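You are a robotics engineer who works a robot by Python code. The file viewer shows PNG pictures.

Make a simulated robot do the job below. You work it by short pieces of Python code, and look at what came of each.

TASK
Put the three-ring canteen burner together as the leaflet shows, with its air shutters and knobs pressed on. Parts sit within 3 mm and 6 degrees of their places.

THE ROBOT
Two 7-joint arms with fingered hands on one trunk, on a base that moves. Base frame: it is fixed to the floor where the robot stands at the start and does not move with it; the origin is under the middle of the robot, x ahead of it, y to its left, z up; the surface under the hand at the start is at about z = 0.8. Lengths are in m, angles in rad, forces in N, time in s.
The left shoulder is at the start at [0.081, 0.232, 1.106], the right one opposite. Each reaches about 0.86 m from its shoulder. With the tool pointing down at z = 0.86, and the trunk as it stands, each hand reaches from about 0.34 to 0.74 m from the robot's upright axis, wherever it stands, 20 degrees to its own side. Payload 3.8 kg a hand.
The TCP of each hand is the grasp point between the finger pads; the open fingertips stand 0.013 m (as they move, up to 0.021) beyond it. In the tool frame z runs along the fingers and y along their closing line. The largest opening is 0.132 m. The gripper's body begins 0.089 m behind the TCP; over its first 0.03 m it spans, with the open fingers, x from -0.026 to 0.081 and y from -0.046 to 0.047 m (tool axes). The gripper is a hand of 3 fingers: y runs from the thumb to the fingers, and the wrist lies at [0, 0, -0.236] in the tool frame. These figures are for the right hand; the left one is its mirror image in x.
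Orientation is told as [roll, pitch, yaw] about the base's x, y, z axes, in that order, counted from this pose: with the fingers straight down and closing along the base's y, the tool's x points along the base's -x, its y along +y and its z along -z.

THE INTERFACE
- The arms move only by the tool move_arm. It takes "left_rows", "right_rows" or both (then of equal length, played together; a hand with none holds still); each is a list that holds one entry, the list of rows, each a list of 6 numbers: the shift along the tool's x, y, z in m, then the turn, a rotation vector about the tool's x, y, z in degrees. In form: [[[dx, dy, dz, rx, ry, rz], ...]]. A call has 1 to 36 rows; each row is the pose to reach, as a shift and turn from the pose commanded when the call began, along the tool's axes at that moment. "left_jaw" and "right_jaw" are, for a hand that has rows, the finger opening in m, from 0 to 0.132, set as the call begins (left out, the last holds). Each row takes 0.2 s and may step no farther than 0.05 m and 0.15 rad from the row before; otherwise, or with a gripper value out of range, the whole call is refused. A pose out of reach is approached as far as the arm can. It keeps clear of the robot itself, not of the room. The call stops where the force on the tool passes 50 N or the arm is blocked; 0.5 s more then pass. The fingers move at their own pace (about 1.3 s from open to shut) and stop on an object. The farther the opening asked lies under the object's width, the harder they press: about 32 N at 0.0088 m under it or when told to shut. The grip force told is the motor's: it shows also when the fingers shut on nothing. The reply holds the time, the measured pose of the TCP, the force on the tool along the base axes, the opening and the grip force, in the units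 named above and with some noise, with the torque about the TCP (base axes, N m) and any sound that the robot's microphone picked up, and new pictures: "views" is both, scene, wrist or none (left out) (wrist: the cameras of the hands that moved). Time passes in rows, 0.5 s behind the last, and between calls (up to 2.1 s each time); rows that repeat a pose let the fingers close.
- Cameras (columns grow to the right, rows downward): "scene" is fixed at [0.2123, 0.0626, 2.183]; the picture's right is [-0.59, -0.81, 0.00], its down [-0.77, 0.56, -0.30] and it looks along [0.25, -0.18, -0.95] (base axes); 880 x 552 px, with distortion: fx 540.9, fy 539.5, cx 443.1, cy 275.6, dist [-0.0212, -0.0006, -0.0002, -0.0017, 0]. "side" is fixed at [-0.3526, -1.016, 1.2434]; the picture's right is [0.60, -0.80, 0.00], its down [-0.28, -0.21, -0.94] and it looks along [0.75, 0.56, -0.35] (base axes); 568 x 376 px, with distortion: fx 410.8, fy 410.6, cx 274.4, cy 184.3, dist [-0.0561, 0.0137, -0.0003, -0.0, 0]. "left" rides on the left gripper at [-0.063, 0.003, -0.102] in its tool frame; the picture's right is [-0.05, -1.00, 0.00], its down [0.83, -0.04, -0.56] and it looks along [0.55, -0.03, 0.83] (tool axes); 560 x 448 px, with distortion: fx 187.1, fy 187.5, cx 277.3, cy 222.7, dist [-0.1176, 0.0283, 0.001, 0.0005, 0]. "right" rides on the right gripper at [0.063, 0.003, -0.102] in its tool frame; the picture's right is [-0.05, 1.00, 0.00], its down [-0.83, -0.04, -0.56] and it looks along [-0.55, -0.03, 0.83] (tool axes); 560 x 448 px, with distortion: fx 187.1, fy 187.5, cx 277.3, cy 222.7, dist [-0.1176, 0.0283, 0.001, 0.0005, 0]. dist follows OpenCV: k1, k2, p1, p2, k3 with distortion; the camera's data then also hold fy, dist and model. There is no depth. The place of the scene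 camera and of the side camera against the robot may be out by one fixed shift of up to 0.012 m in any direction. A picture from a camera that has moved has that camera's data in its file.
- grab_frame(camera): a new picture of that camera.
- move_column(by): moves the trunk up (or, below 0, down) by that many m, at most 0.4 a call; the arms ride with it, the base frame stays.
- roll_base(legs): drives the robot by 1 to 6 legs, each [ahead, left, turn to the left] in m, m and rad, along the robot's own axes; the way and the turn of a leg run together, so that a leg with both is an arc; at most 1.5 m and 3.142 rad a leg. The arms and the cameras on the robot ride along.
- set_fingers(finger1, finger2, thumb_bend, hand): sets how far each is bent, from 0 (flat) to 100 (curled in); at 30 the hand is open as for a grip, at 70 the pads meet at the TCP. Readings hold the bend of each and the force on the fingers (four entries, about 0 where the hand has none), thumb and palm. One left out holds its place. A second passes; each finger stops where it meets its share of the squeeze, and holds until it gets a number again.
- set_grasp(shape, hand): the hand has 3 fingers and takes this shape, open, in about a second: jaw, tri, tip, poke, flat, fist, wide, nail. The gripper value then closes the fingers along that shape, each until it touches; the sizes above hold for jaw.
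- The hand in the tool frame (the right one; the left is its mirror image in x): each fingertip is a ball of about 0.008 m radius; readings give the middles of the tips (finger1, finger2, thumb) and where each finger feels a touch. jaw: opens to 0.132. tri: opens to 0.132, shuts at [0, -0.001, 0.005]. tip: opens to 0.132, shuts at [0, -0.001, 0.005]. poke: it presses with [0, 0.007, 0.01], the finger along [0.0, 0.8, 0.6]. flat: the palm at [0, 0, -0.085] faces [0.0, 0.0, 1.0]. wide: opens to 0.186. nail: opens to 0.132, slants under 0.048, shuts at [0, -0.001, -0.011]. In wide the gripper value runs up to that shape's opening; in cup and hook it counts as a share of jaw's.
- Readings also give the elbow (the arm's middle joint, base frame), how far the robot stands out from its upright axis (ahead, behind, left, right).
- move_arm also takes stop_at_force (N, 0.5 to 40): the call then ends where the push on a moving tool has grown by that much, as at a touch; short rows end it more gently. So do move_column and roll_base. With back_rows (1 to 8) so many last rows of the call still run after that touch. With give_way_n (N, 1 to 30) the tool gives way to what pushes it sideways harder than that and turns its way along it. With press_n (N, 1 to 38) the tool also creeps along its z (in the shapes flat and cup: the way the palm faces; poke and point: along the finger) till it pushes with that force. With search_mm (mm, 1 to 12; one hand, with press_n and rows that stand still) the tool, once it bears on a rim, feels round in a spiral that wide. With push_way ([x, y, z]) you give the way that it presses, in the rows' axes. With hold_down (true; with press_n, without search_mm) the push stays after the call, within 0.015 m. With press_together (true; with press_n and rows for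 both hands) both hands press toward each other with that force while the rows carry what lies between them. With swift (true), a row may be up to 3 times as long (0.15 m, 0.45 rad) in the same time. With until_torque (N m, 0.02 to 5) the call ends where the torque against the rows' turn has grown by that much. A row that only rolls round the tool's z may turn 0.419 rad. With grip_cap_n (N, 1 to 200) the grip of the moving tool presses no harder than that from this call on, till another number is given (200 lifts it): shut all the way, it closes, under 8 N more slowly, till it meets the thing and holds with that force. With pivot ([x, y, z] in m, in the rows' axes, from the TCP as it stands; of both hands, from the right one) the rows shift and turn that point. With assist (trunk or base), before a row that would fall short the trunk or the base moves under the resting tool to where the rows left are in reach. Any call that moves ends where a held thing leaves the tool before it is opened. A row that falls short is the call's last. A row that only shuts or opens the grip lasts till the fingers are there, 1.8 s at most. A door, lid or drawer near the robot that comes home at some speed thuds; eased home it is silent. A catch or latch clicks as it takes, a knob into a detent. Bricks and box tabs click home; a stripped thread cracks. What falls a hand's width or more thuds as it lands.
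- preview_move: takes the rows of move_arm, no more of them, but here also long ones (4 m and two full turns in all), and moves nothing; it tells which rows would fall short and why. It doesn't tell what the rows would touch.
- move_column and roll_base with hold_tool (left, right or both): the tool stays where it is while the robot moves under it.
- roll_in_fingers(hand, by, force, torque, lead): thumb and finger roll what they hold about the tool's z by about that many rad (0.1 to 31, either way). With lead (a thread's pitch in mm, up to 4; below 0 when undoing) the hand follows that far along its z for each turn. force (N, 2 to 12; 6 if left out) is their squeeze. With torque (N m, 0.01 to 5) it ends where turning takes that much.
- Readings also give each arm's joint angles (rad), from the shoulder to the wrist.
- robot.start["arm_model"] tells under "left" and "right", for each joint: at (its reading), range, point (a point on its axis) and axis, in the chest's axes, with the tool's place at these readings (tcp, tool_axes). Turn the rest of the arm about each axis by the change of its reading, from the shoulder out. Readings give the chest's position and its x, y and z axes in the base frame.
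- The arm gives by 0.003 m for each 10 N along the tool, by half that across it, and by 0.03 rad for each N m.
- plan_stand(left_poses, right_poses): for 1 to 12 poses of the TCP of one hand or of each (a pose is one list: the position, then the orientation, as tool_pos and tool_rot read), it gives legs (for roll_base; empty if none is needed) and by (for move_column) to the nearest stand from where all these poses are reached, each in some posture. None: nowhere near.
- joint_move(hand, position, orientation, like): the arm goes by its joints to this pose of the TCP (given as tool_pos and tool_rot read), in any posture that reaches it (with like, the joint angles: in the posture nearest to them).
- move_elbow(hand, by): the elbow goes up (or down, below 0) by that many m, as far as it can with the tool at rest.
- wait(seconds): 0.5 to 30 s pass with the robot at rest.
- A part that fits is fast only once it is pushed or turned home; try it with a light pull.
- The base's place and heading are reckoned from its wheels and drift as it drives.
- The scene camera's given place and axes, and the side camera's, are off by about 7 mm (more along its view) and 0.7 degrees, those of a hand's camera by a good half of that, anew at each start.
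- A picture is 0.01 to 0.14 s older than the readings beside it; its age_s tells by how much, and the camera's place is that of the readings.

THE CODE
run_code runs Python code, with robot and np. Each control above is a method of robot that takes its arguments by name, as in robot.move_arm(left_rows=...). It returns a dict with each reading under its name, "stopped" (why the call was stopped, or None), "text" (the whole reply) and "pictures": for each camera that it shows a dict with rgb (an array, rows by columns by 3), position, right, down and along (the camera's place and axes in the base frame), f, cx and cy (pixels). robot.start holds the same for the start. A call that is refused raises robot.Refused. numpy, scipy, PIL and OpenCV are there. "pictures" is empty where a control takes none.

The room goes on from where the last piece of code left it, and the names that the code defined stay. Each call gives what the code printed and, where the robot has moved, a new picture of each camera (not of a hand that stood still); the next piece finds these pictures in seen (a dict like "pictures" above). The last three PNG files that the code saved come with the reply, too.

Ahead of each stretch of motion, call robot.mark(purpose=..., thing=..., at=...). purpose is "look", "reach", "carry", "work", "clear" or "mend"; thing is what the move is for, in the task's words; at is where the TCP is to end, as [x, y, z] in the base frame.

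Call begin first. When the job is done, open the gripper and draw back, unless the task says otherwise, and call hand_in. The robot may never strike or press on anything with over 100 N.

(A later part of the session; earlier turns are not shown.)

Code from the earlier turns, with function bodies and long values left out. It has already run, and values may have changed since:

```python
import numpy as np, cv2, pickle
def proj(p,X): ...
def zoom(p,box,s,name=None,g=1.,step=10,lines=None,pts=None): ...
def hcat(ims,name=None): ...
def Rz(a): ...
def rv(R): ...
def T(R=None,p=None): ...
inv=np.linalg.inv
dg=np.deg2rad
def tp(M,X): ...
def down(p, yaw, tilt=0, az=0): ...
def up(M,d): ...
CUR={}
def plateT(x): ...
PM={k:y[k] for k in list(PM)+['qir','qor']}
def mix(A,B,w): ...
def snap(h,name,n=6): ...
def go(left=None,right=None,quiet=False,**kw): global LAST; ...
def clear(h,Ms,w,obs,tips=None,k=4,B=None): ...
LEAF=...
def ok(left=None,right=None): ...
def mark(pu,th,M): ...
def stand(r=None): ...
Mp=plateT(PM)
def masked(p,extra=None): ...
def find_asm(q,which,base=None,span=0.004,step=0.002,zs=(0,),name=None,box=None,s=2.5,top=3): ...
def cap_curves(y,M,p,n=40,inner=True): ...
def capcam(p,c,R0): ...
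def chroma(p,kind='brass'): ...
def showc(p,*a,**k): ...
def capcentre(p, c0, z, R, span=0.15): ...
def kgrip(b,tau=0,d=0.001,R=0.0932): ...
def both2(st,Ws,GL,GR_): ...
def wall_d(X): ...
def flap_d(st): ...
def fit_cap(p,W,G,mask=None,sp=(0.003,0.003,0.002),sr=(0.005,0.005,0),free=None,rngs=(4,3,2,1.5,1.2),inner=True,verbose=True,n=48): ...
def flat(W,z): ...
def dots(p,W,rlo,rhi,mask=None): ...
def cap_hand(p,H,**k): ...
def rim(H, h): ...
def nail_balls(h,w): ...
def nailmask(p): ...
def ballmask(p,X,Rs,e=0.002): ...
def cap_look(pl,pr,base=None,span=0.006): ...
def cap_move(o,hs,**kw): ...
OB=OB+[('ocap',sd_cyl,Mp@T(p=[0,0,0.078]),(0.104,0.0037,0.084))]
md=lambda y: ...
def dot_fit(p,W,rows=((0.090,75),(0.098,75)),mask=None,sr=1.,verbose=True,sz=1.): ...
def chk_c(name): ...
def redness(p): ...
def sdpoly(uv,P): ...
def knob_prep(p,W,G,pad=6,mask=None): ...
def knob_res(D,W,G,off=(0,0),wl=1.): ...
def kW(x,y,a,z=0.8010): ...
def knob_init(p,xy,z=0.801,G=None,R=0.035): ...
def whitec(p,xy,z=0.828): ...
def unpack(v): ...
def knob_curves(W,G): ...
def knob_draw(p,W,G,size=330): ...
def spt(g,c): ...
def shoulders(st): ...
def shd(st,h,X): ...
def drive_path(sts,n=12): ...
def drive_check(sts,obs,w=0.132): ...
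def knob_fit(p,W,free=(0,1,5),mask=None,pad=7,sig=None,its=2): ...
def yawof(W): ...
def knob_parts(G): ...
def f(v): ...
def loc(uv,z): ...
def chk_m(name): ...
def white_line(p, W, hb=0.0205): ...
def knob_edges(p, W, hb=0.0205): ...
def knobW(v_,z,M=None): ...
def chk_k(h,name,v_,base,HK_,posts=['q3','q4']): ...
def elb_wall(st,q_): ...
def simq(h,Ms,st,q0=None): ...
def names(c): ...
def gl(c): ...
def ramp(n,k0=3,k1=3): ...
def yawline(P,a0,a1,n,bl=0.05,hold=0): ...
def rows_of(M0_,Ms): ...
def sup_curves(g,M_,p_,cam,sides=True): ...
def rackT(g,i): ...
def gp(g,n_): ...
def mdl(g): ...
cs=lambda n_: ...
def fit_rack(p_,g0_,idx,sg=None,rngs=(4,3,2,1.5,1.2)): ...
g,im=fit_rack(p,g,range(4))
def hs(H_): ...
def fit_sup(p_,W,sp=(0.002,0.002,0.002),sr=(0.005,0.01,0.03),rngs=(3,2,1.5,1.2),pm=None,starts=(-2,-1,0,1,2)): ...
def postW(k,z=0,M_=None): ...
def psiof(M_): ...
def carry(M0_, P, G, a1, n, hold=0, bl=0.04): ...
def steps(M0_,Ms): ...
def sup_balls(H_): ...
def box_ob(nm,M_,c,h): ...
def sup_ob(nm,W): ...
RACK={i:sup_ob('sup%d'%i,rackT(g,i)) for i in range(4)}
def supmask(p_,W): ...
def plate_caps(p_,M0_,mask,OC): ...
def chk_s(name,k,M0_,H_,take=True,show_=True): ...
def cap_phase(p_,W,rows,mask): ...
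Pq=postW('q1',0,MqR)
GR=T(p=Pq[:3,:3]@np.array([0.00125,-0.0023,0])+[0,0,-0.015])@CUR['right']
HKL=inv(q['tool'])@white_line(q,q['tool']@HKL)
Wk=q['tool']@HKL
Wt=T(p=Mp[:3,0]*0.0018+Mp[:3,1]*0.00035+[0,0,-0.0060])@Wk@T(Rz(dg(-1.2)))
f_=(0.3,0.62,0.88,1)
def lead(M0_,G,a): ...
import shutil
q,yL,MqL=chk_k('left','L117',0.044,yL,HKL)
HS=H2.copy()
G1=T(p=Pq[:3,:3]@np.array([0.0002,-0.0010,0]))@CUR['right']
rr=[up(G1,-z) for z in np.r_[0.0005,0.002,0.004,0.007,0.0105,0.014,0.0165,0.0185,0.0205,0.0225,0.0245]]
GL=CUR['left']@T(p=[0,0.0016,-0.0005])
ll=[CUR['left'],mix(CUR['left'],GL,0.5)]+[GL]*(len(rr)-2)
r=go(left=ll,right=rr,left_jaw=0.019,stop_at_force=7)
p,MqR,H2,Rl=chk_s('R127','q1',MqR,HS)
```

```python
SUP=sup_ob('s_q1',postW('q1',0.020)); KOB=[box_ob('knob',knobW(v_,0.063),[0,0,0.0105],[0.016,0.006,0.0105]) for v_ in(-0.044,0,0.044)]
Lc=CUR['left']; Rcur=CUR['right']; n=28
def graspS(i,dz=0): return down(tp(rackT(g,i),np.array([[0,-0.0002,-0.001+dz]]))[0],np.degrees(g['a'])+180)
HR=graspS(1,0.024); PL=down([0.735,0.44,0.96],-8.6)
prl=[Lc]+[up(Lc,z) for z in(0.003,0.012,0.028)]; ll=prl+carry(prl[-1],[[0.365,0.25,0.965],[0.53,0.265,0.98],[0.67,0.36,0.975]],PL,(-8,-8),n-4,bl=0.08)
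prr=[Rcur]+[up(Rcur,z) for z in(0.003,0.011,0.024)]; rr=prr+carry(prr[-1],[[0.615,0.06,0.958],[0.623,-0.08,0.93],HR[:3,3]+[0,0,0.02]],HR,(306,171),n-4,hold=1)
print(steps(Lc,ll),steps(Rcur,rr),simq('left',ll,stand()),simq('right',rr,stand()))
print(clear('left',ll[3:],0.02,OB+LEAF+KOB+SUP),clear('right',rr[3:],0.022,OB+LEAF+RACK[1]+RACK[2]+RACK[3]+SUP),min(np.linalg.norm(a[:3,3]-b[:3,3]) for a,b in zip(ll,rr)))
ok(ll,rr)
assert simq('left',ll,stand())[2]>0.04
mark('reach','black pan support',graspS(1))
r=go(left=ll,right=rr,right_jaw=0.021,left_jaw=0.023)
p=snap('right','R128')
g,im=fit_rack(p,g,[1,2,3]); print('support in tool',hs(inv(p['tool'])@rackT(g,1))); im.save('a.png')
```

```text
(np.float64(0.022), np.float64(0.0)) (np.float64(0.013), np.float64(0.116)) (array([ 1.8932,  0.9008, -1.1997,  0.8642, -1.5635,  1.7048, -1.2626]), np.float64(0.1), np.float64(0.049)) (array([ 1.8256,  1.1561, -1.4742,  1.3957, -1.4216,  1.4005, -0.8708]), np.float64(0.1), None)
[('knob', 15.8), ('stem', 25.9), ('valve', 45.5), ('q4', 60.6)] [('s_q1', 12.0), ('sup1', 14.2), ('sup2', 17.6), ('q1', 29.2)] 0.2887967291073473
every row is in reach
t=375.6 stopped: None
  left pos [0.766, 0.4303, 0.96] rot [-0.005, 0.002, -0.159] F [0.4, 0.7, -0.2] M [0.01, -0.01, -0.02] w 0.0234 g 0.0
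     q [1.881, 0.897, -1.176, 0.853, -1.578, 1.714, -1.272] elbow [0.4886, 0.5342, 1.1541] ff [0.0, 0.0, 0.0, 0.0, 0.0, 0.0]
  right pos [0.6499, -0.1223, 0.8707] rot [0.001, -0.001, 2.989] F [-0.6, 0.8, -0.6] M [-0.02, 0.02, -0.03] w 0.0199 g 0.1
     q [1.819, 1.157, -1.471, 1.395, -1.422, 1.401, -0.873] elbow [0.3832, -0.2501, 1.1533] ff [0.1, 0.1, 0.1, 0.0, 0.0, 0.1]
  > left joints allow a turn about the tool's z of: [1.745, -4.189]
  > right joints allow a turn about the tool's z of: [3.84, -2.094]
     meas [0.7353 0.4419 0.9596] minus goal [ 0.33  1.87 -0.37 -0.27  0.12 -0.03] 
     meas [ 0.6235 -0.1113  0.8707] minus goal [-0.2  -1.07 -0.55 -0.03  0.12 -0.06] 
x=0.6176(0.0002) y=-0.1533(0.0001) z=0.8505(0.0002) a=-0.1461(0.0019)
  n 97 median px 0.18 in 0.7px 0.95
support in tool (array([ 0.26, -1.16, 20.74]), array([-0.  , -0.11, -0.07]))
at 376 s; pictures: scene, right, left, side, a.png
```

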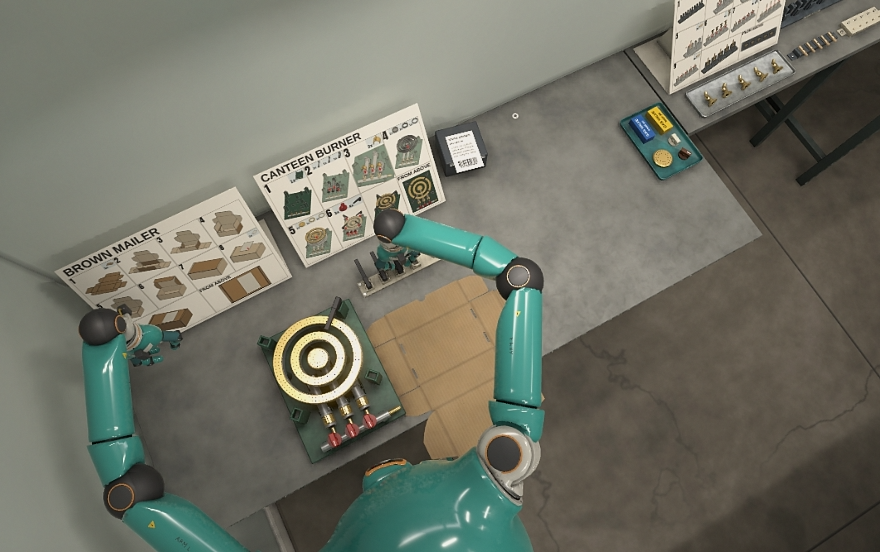

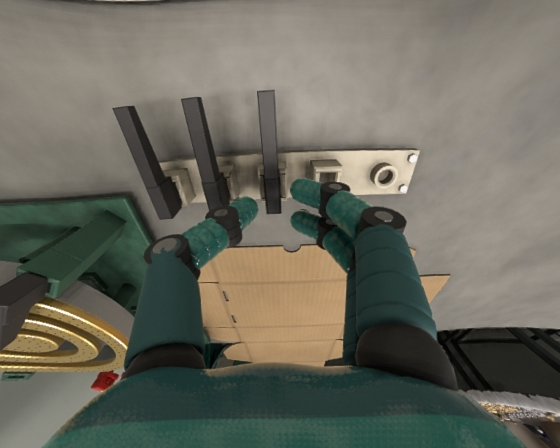

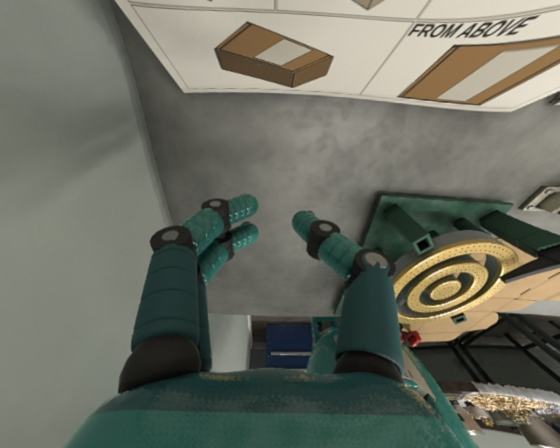

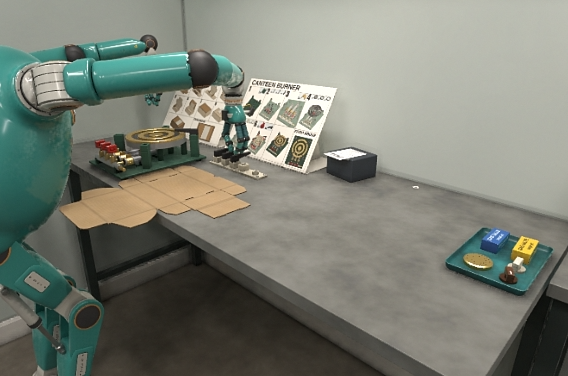

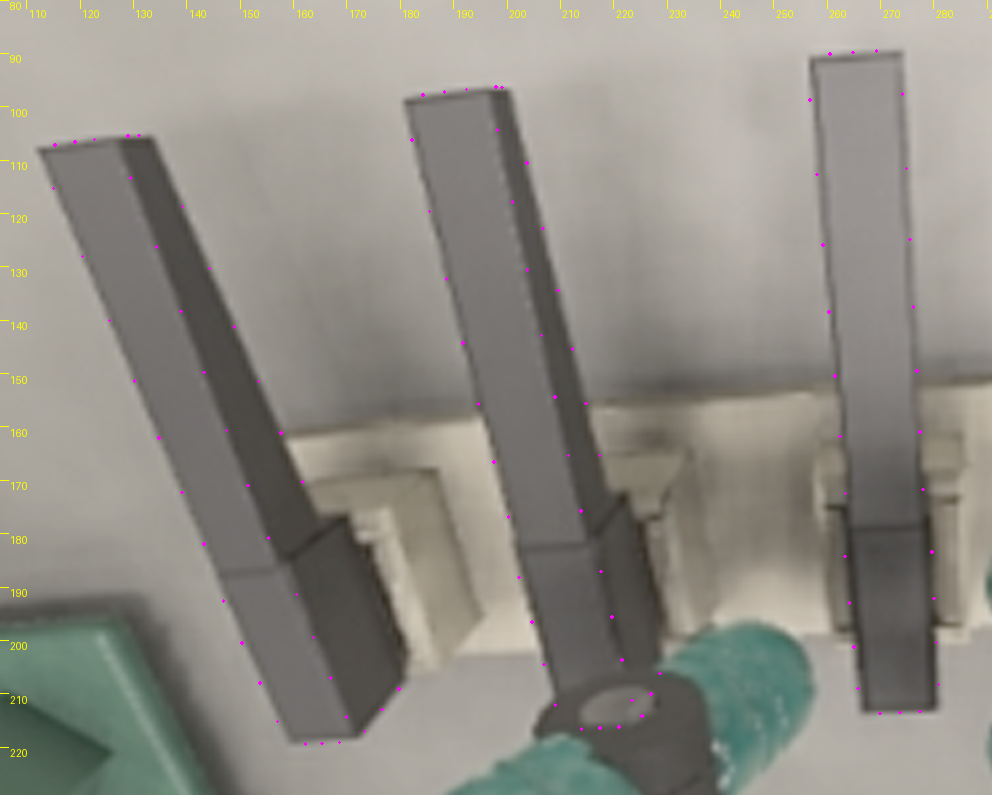

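```python
def graspS(i,dz=0): return down(tp(rackT(g,i),np.array([[0,0.0,-0.0012+dz]]))[0],np.degrees(g['a'])+180-1.4)
def pickS(i,idx,nm):
    global g
    GR=graspS(i); mark('reach','black pan support',GR)
    r=go(right=[lead(CUR['right'],GR,a) for a in (0.2,0.48,0.75,0.93,1)],stop_at_force=3)
    assert r['stopped'] is None
    p_=snap('right','R%d'%nm); g,im=fit_rack(p_,g,idx); H_=inv(p_['tool'])@rackT(g,i); print('before closing',hs(H_))
    assert abs(H_[0,3])<0.0013 and abs(H_[1,3])<0.0015 and -0.0035<H_[2,3]<0.001
    r=go(right=[CUR['right']]*2,right_jaw=0.0,grip_cap_n=18); print(r['right_fingertips'],r.get('right_touch'))
    p_=snap('right','R%d'%(nm+1)); Ws,im2=fit_sup(p_,rackT(g,i)); H_=inv(p_['tool'])@Ws; print('held',hs(H_)); hcat([im,im2],'a.png')
    return H_
HS=pickS(1,[1,2,3],129)
```

```text
t=377.0 stopped: None
  right pos [0.6493, -0.1214, 0.849] rot [0.0, -0.003, 2.962] F [-0.2, 0.7, -0.7] M [-0.03, 0.03, -0.02] w 0.0199 g 0.0
     q [1.785, 1.138, -1.478, 1.384, -1.44, 1.365, -0.846] elbow [0.3852, -0.2461, 1.1412] ff [0.1, 0.0, 0.0, 0.0, 0.0, 0.1]
  > right joints allow a turn about the tool's z of: [3.84, -2.094]
     meas [ 0.6233 -0.1098  0.849 ] minus goal [-0.83 -0.65 -0.32  0.06  0.14 -0.09] 
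x=0.6170(0.0002) y=-0.1537(0.0001) z=0.8498(0.0002) a=-0.1474(0.0018)
  n 90 median px 0.16 in 0.7px 0.93
before closing (array([-0.47,  0.43, -0.51]), array([ 0.  , -0.11,  1.32]))
t=378.2 stopped: None
  right pos [0.6493, -0.1215, 0.8487] rot [0.0, -0.003, 2.962] F [1.0, 0.1, -0.6] M [0.0, -0.02, -0.03] w 0.0077 g 17.8
     q [1.785, 1.138, -1.478, 1.384, -1.44, 1.365, -0.846] elbow [0.3852, -0.2461, 1.1412] ff [9.4, 8.4, 0.1, 0.0, 17.4, 0.0]
  > right joints allow a turn about the tool's z of: [3.84, -2.094]
     meas [ 0.6233 -0.1099  0.8487] minus goal [-0.84 -0.78 -0.61  0.06  0.15 -0.07] 
[[0.0125, 0.0119, 0.0044], [-0.0122, 0.0122, 0.0053], [0.0003, -0.0109, 0.0039]] [[0.0111, 0.0057, 0.0052], [-0.0113, 0.0076, 0.005], [0.0006, -0.005, 0.0036]]
score 18.2
held (array([-0.48,  0.93, -1.  ]), array([ 0.01, -0.19,  1.43]))
at 378 s; pictures: scene, right, side, a.png
```

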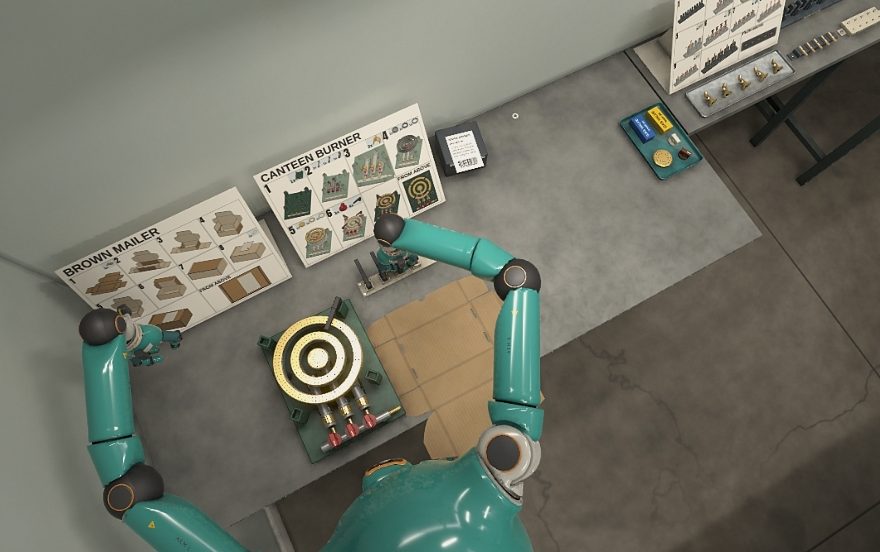

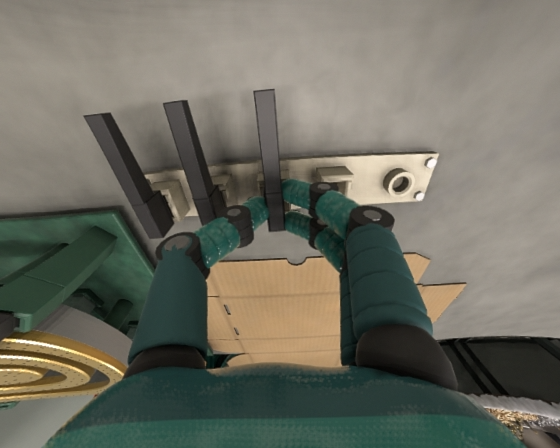

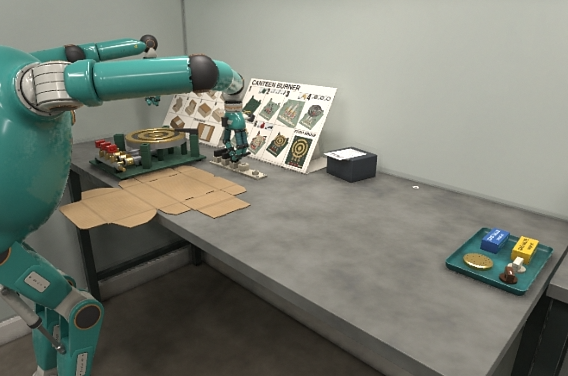

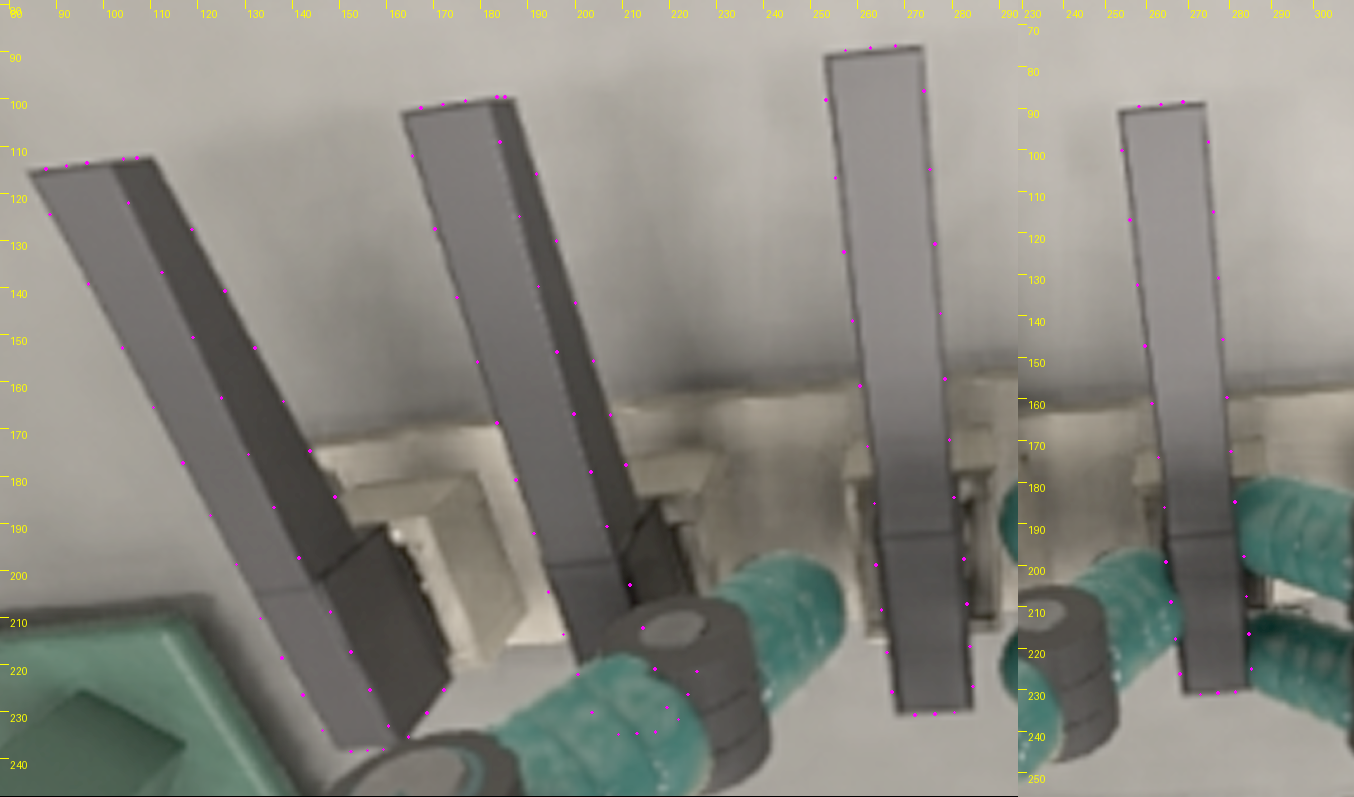

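```python
def carryS(k,P,psi1,n,others,nm):
    Rcur=CUR['right']; GR=postW(k,0.0445,T(p=[0.001,0.0015,0])@Mp)@inv(HS)
    prr=[up(Rcur,z) for z in(0.003,0.010,0.021,0.034,0.050)]; rr=prr+carry(prr[-1],list(P)+[GR[:3,3]+[0,0,0.02]],GR,(171,psi1),n,hold=1)
    c1=clear('right',rr[3:],0.01,OB+LEAF+KOB+SUP+others); c2=clear('right',rr[3:-3],0.01,OB+LEAF+KOB+SUP+others,B=sup_balls(HS))
    print(steps(Rcur,rr),simq('right',rr,stand()),c1,c2); assert c1[0][1]>12 and c2[0][1]>7
    ok(right=rr); mark('carry','black pan support',up(GR,-0.024))
    r=go(right=rr)
    return rr
rr=carryS('q2',[[0.622,-0.10,0.955],[0.615,0.04,0.985],[0.632,0.20,0.98]],36,22,RACK[2]+RACK[3],131)
p,MqR,H2,Rl=chk_s('R131','q2',T(p=[0.001,0.0015,0])@Mp,HS)
```

```text
(np.float64(0.022), np.float64(0.131)) (array([ 2.187 ,  0.2471, -1.5751,  0.7455, -1.2215,  1.5129,  1.822 ]), np.float64(0.1), None) [('sup2', 30.1), ('q2', 30.6), ('ocap', 35.6), ('out', 42.0)] [('s_q1', 27.6), ('q2', 31.7), ('sup2', 32.7), ('ocap', 32.9)]
every row is in reach
t=384.1 stopped: None
  right pos [0.6722, 0.2497, 0.9388] rot [-0.004, -0.003, 0.601] F [-0.3, 0.4, -1.4] M [0.01, 0.0, 0.01] w 0.0067 g 17.9
     q [2.178, 0.255, -1.555, 0.757, -1.246, 1.518, 1.831] elbow [0.4571, 0.0421, 1.1798] ff [8.4, 8.1, 0.0, 0.1, 16.7, 0.0]
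  > right joints allow a turn about the tool's z of: [1.222, -4.712]
     meas [0.6434 0.2616 0.9389] minus goal [ 0.81  0.75 -2.03 -0.15 -0.08 -0.1 ] 
score 17.3
dots 62 median px 0.05
in tool [-0.97  0.43 -0.2 ] [ 0.01 -0.25  0.86] | plate shift [0.53 2.65 1.55 0.25 0.18 0.13]
top in post frame [-0.17  1.35 42.15] tenon end [-0.12  1.55  4.15] rot [ 0.31 -0.06 -0.7 ]
at 384 s; pictures: scene, right, side, a.png
```

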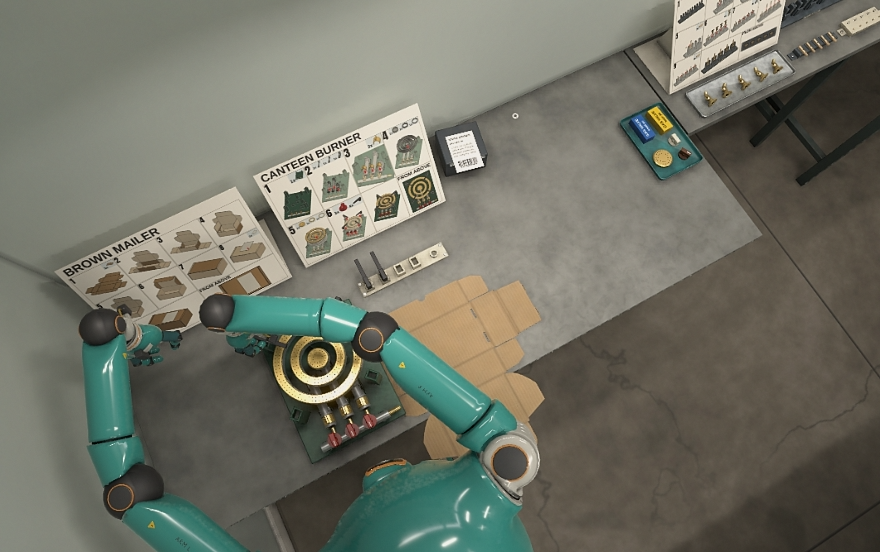

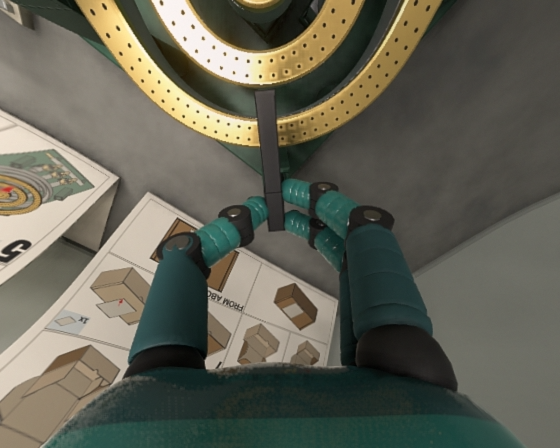

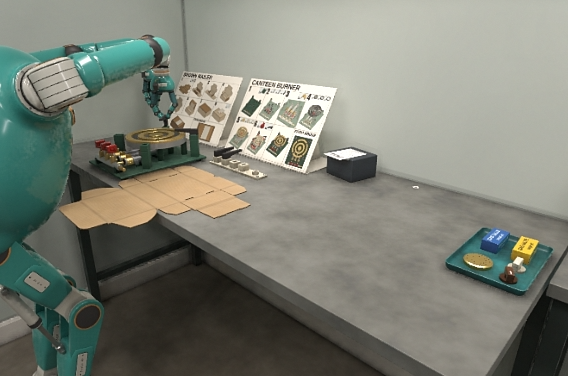

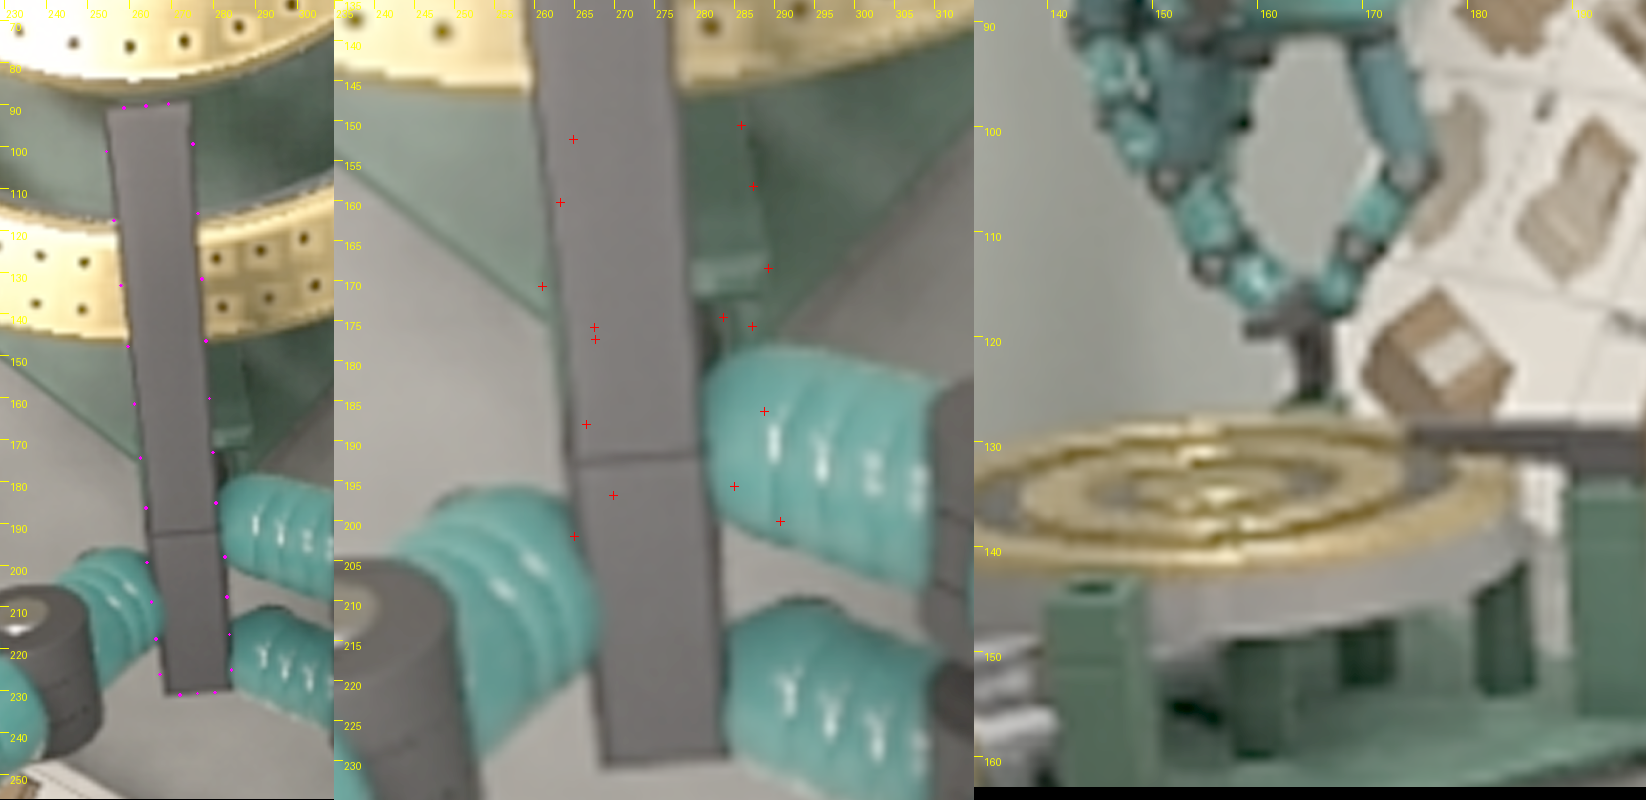

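```python
q=snap('left','L118'); qm=masked(q)
uv=proj(q,postW('q2')[:3,3]); print(uv)
y_,_=find_asm(qm,['q2'],base=dict(PM),span=0.002); M_=plateT(y_)
Pq=postW('q2',0,M_)
Wv=Pq@Rl
def sup_pts(W):
    P=[[sx*0.0145,sy*0.0058,z_] for sx in(-1,1) for sy in(-1,1) for z_ in(0,-0.019)]+[[sx*0.009,sy*0.006,-0.038] for sx in(-1,1) for sy in(-1,1)]+[[0.0676,sy*0.005,0] for sy in(-1,1)]
    return tp(W,np.array(P))
pts=np.r_[sup_pts(Wv),tp(Pq,np.array([[sx*a_,sy*b_,0] for a_,b_ in((0.0142,0.0113),) for sx in(-1,1) for sy in(-1,1)]))]
zoom(q,(uv[0]-30,uv[1]-25,uv[0]+60,uv[1]+60),12,name='a.png',g=0.55,pts=pts,step=5)
```

```text
[423.8066 245.8851]
[(18, [0.31, -0.04, -0.08, 0.04, 0.05, -0.03]), (18, [1.25, 1.06, 0.73, 0.06, 0.02, -0.03]), (17, [0.95, 0.18, 0.3, 0.05, 0.04, 0.1])]
at 384 s; pictures: a.png
```

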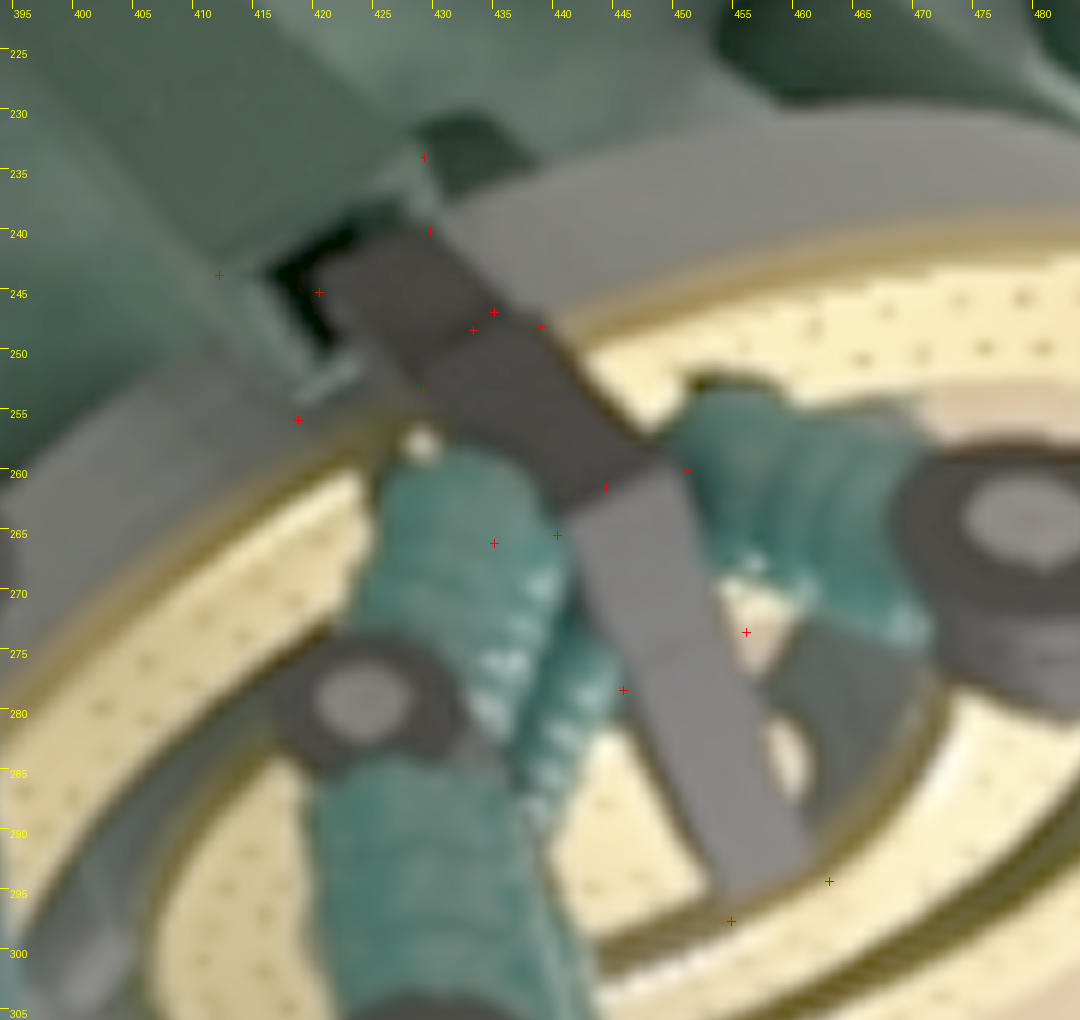

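```python
def seatS(k,Rl,M_,nm):
    Pq=postW(k,0,M_); te=tp(Rl,np.array([[0,0,-0.038]]))[0]; yaw=np.degrees(rv(Rl[:3,:3]))[2]
    G1=T(p=-Pq[:3,:3]@np.r_[te[:2]*0.95,0])@CUR['right']; G1=T(Rz(dg(-yaw))@G1[:3,:3],G1[:3,3])
    gap=te[2]; tot=Rl[2,3]-0.0205
    zs=[max(gap-0.003,0)*0.5,max(gap-0.002,0.0005),gap+0.001,gap+0.004,gap+0.0075,gap+0.011,tot-0.004,tot-0.002,tot,tot+0.002,tot+0.004,tot+0.0055]
    r=go(right=[up(G1,-z) for z in zs],stop_at_force=6)
    return chk_s('R%d'%nm,k,M_,HS)
HS=H2.copy()
p,MqR,H2,Rl=seatS('q2',Rl,MqR,132)
```

```text
t=387.2 stopped: stopped in row 12 (right hand): the force on the tool changed by as much as was asked; the commanded pose now lies on the row's line, as far along as the tool got
  right pos [0.6696, 0.2491, 0.9165] rot [-0.001, -0.004, 0.617] F [0.2, 0.0, 1.4] M [0.0, 0.01, -0.02] w 0.0067 g 17.6
     q [2.147, 0.253, -1.566, 0.784, -1.262, 1.482, 1.833] elbow [0.4579, 0.0343, 1.1712] ff [9.0, 8.3, 0.1, 0.0, 17.1, 0.0]
  > right joints allow a turn about the tool's z of: [1.222, -4.712]
  > stopped in row 12 (right hand): the force on the tool changed by as much as was asked; the commanded pose now lies on the row's line, as far along as the tool got
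     meas [0.6404 0.2607 0.9161] minus goal [-1.23 -1.2   2.33 -0.02 -0.02  0.07] RESYNC
score 14.3
dots 59 median px 0.04
in tool [-1.    0.97 -0.18] [ 0.01 -0.23  1.65] | plate shift [ 0.02  2.12 -0.77  0.15  0.11  0.01]
top in post frame [ 0.89 -0.5  19.62] tenon end [  0.92  -0.35 -18.38] rot [ 0.22 -0.05  0.97]
at 387 s; pictures: scene, right, side, a.png
```

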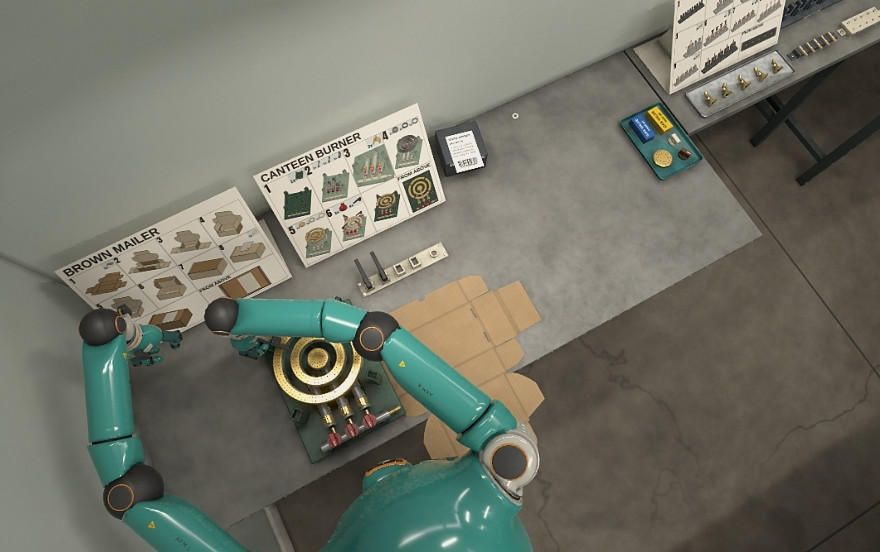

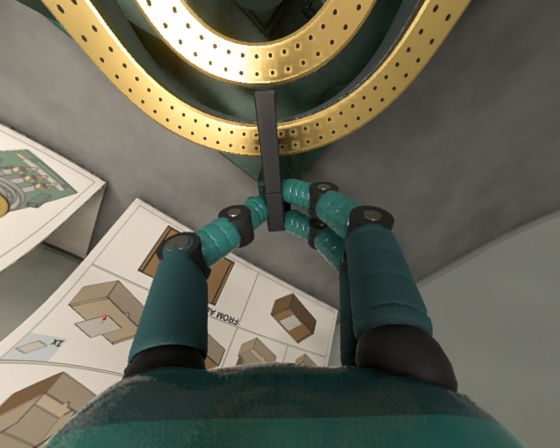

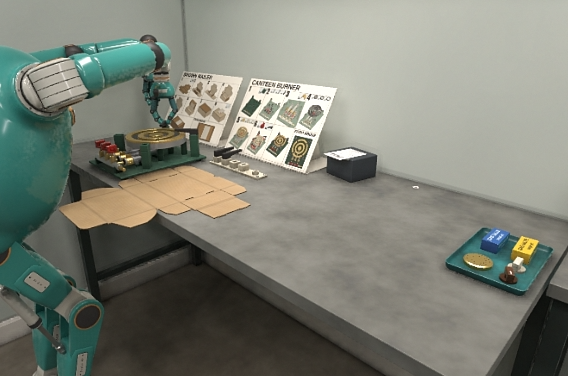

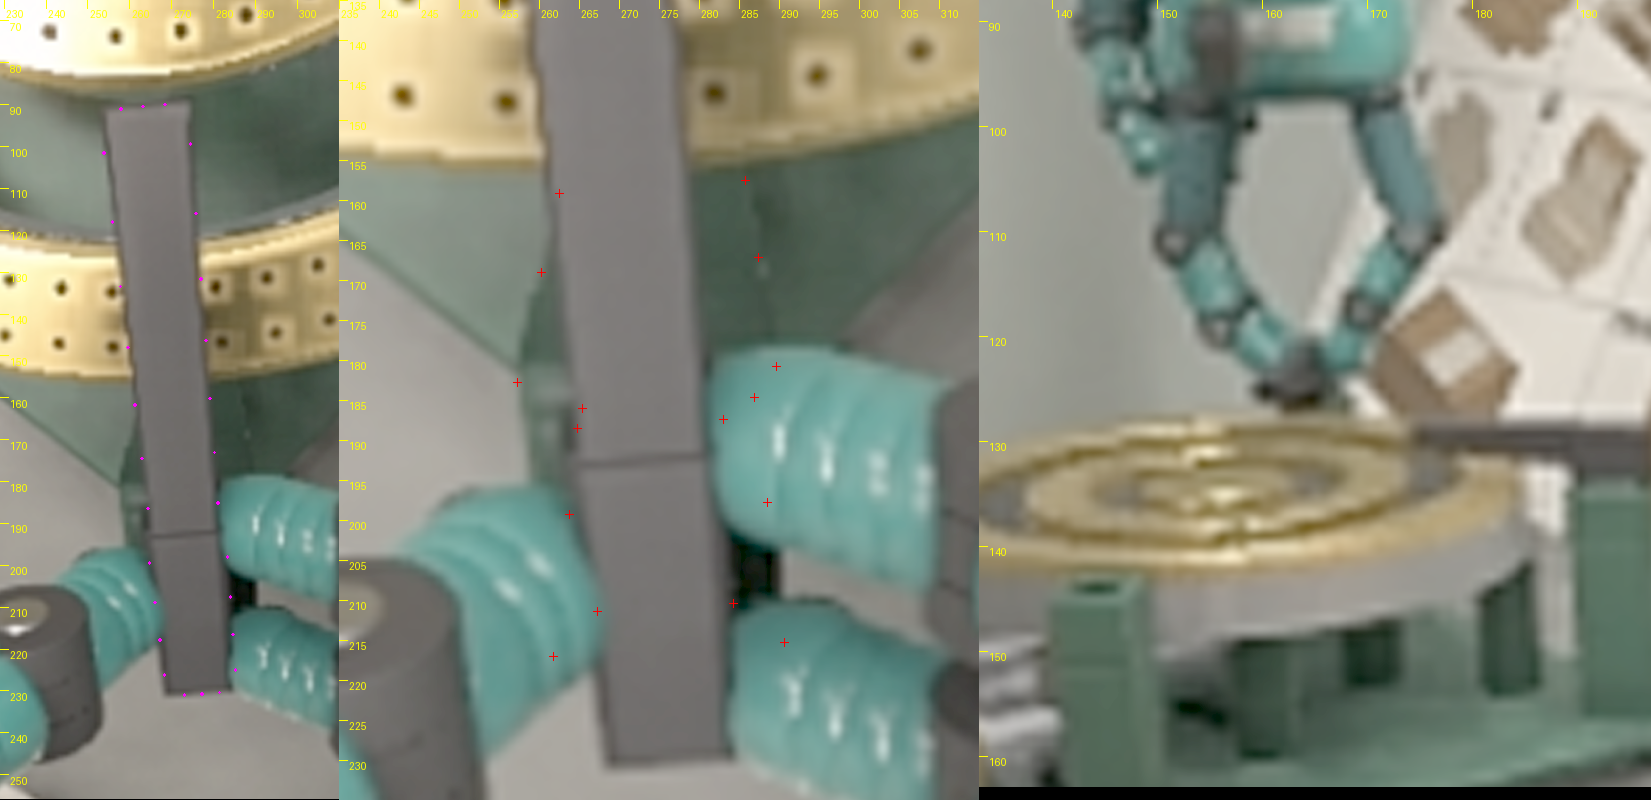

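```python
def backS(k,i,P,psi0,n,idx,nm):
    global g,SUP
    SUP=SUP+sup_ob('s_'+k,postW(k,0.020)); Rcur=CUR['right']; HR=graspS(i,0.024)
    prr=[Rcur]+[up(Rcur,z) for z in(0.003,0.011,0.024)]; rr=prr+carry(prr[-1],list(P)+[HR[:3,3]+[0,0,0.022]],HR,(psi0,171),n,hold=1)
    c1=clear('right',rr[3:],0.022,OB+LEAF+KOB+SUP+sum([RACK[j] for j in idx],[])); print(steps(Rcur,rr),simq('right',rr,stand()),c1); assert c1[0][1]>9
    ok(right=rr); mark('reach','black pan support',graspS(i))
    r=go(right=rr,right_jaw=0.021)
    p_=snap('right','R%d'%nm); g,im=fit_rack(p_,g,idx); print('support in tool',hs(inv(p_['tool'])@rackT(g,i))); im.save('a.png')
backS('q2',2,[[0.640,0.245,0.965],[0.625,0.07,0.965],[0.629,-0.035,0.945]],36,21,[2,3],133)
```

```text
(np.float64(0.021), np.float64(0.138)) (array([ 1.8406,  1.0699, -1.4498,  1.3905, -1.4405,  1.4237, -0.7569]), np.float64(0.1), None) [('s_q2', 13.6), ('sup2', 14.7), ('sup3', 18.1), ('q2', 30.2)]
every row is in reach
t=393.5 stopped: None
  right pos [0.6573, -0.0752, 0.8725] rot [0.001, -0.002, 2.958] F [0.5, 0.2, 0.1] M [0.06, -0.03, 0.0] w 0.0202 g 0.2
     q [1.845, 1.07, -1.45, 1.391, -1.438, 1.426, -0.75] elbow [0.4033, -0.2264, 1.1486] ff [0.0, 0.0, 0.0, 0.1, 0.0, 0.0]
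  > right joints allow a turn about the tool's z of: [3.84, -2.269]
     meas [ 0.6306 -0.0636  0.8726] minus goal [ 0.47  1.67 -0.01 -0.02  0.08 -0.25] 
x=0.6174(0.0004) y=-0.1552(0.0002) z=0.8496(0.0004) a=-0.1421(0.0031)
  n 58 median px 0.17 in 0.7px 0.95
support in tool (array([ 0.21,  1.48, 23.05]), array([ 0.  , -0.11,  1.7 ]))
at 394 s; pictures: scene, right, side, a.png
```

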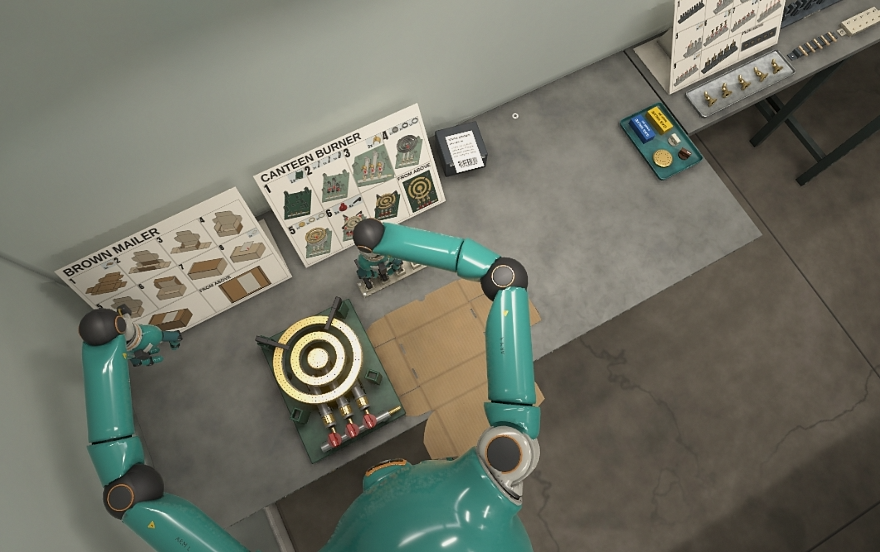

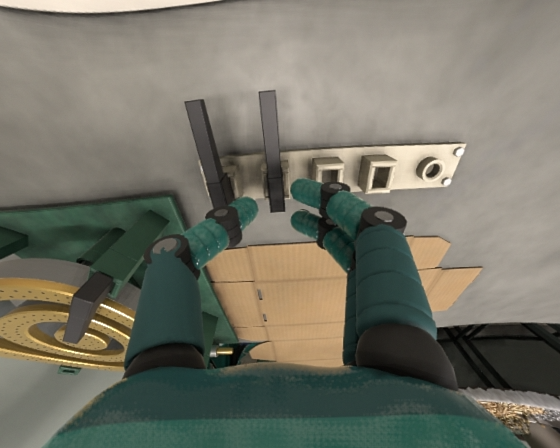

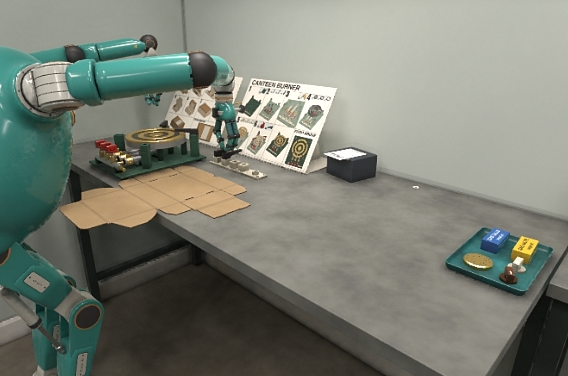

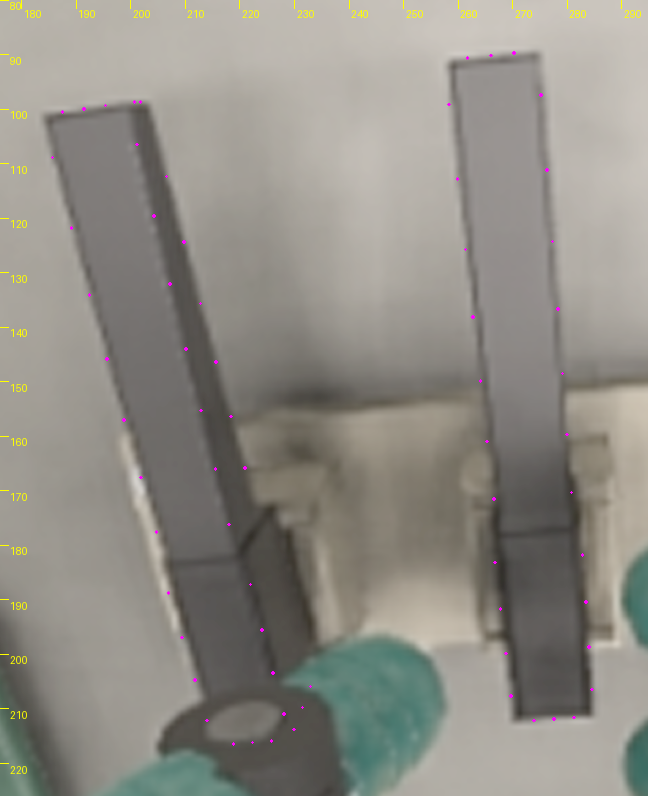

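```python
def graspS(i,dz=0): return down(tp(rackT(g,i),np.array([[0,0.0,-0.0016+dz]]))[0],np.degrees(g['a'])+180-1.5)
HS=pickS(2,[2,3],134)
```

```text
t=395.0 stopped: None
  right pos [0.6569, -0.0779, 0.8482] rot [0.0, -0.002, 2.966] F [0.2, 0.1, -0.6] M [-0.02, 0.02, 0.0] w 0.0202 g 0.0
     q [1.806, 1.058, -1.459, 1.382, -1.461, 1.386, -0.763] elbow [0.4051, -0.2256, 1.1374] ff [0.0, 0.1, 0.1, 0.0, 0.0, 0.0]
  > right joints allow a turn about the tool's z of: [3.84, -2.094]
     meas [ 0.6304 -0.0666  0.8477] minus goal [ 0.31  0.12 -0.22  0.05  0.11  0.02] 
x=0.6165(0.0003) y=-0.1545(0.0002) z=0.8496(0.0003) a=-0.1478(0.0027)
  n 56 median px 0.14 in 0.7px 0.96
before closing (array([-0.56, -0.51, -1.6 ]), array([ 0.  , -0.11,  1.17]))
t=396.4 stopped: None
  right pos [0.6571, -0.0781, 0.8482] rot [0.0, -0.002, 2.966] F [0.3, 0.5, 1.2] M [0.01, 0.04, -0.02] w 0.0071 g 18.4
     q [1.805, 1.058, -1.459, 1.382, -1.461, 1.386, -0.763] elbow [0.4051, -0.2256, 1.1374] ff [9.2, 8.3, 0.0, 0.0, 17.7, 0.0]
  > right joints allow a turn about the tool's z of: [3.84, -2.094]
     meas [ 0.6306 -0.0668  0.8477] minus goal [ 0.48 -0.07 -0.23  0.05  0.09  0.  ] 
[[0.0123, 0.0113, 0.0047], [-0.012, 0.0124, 0.0058], [0.0005, -0.0122, 0.0036]] [[0.0114, 0.0057, 0.0043], [-0.0123, 0.0073, 0.0056], [-0.0005, -0.0059, 0.0044]]
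score 19.1
held (array([-0.59,  0.87, -1.6 ]), array([ 0.  , -0.17,  2.02]))
at 396 s; pictures: scene, right, side, a.png
```

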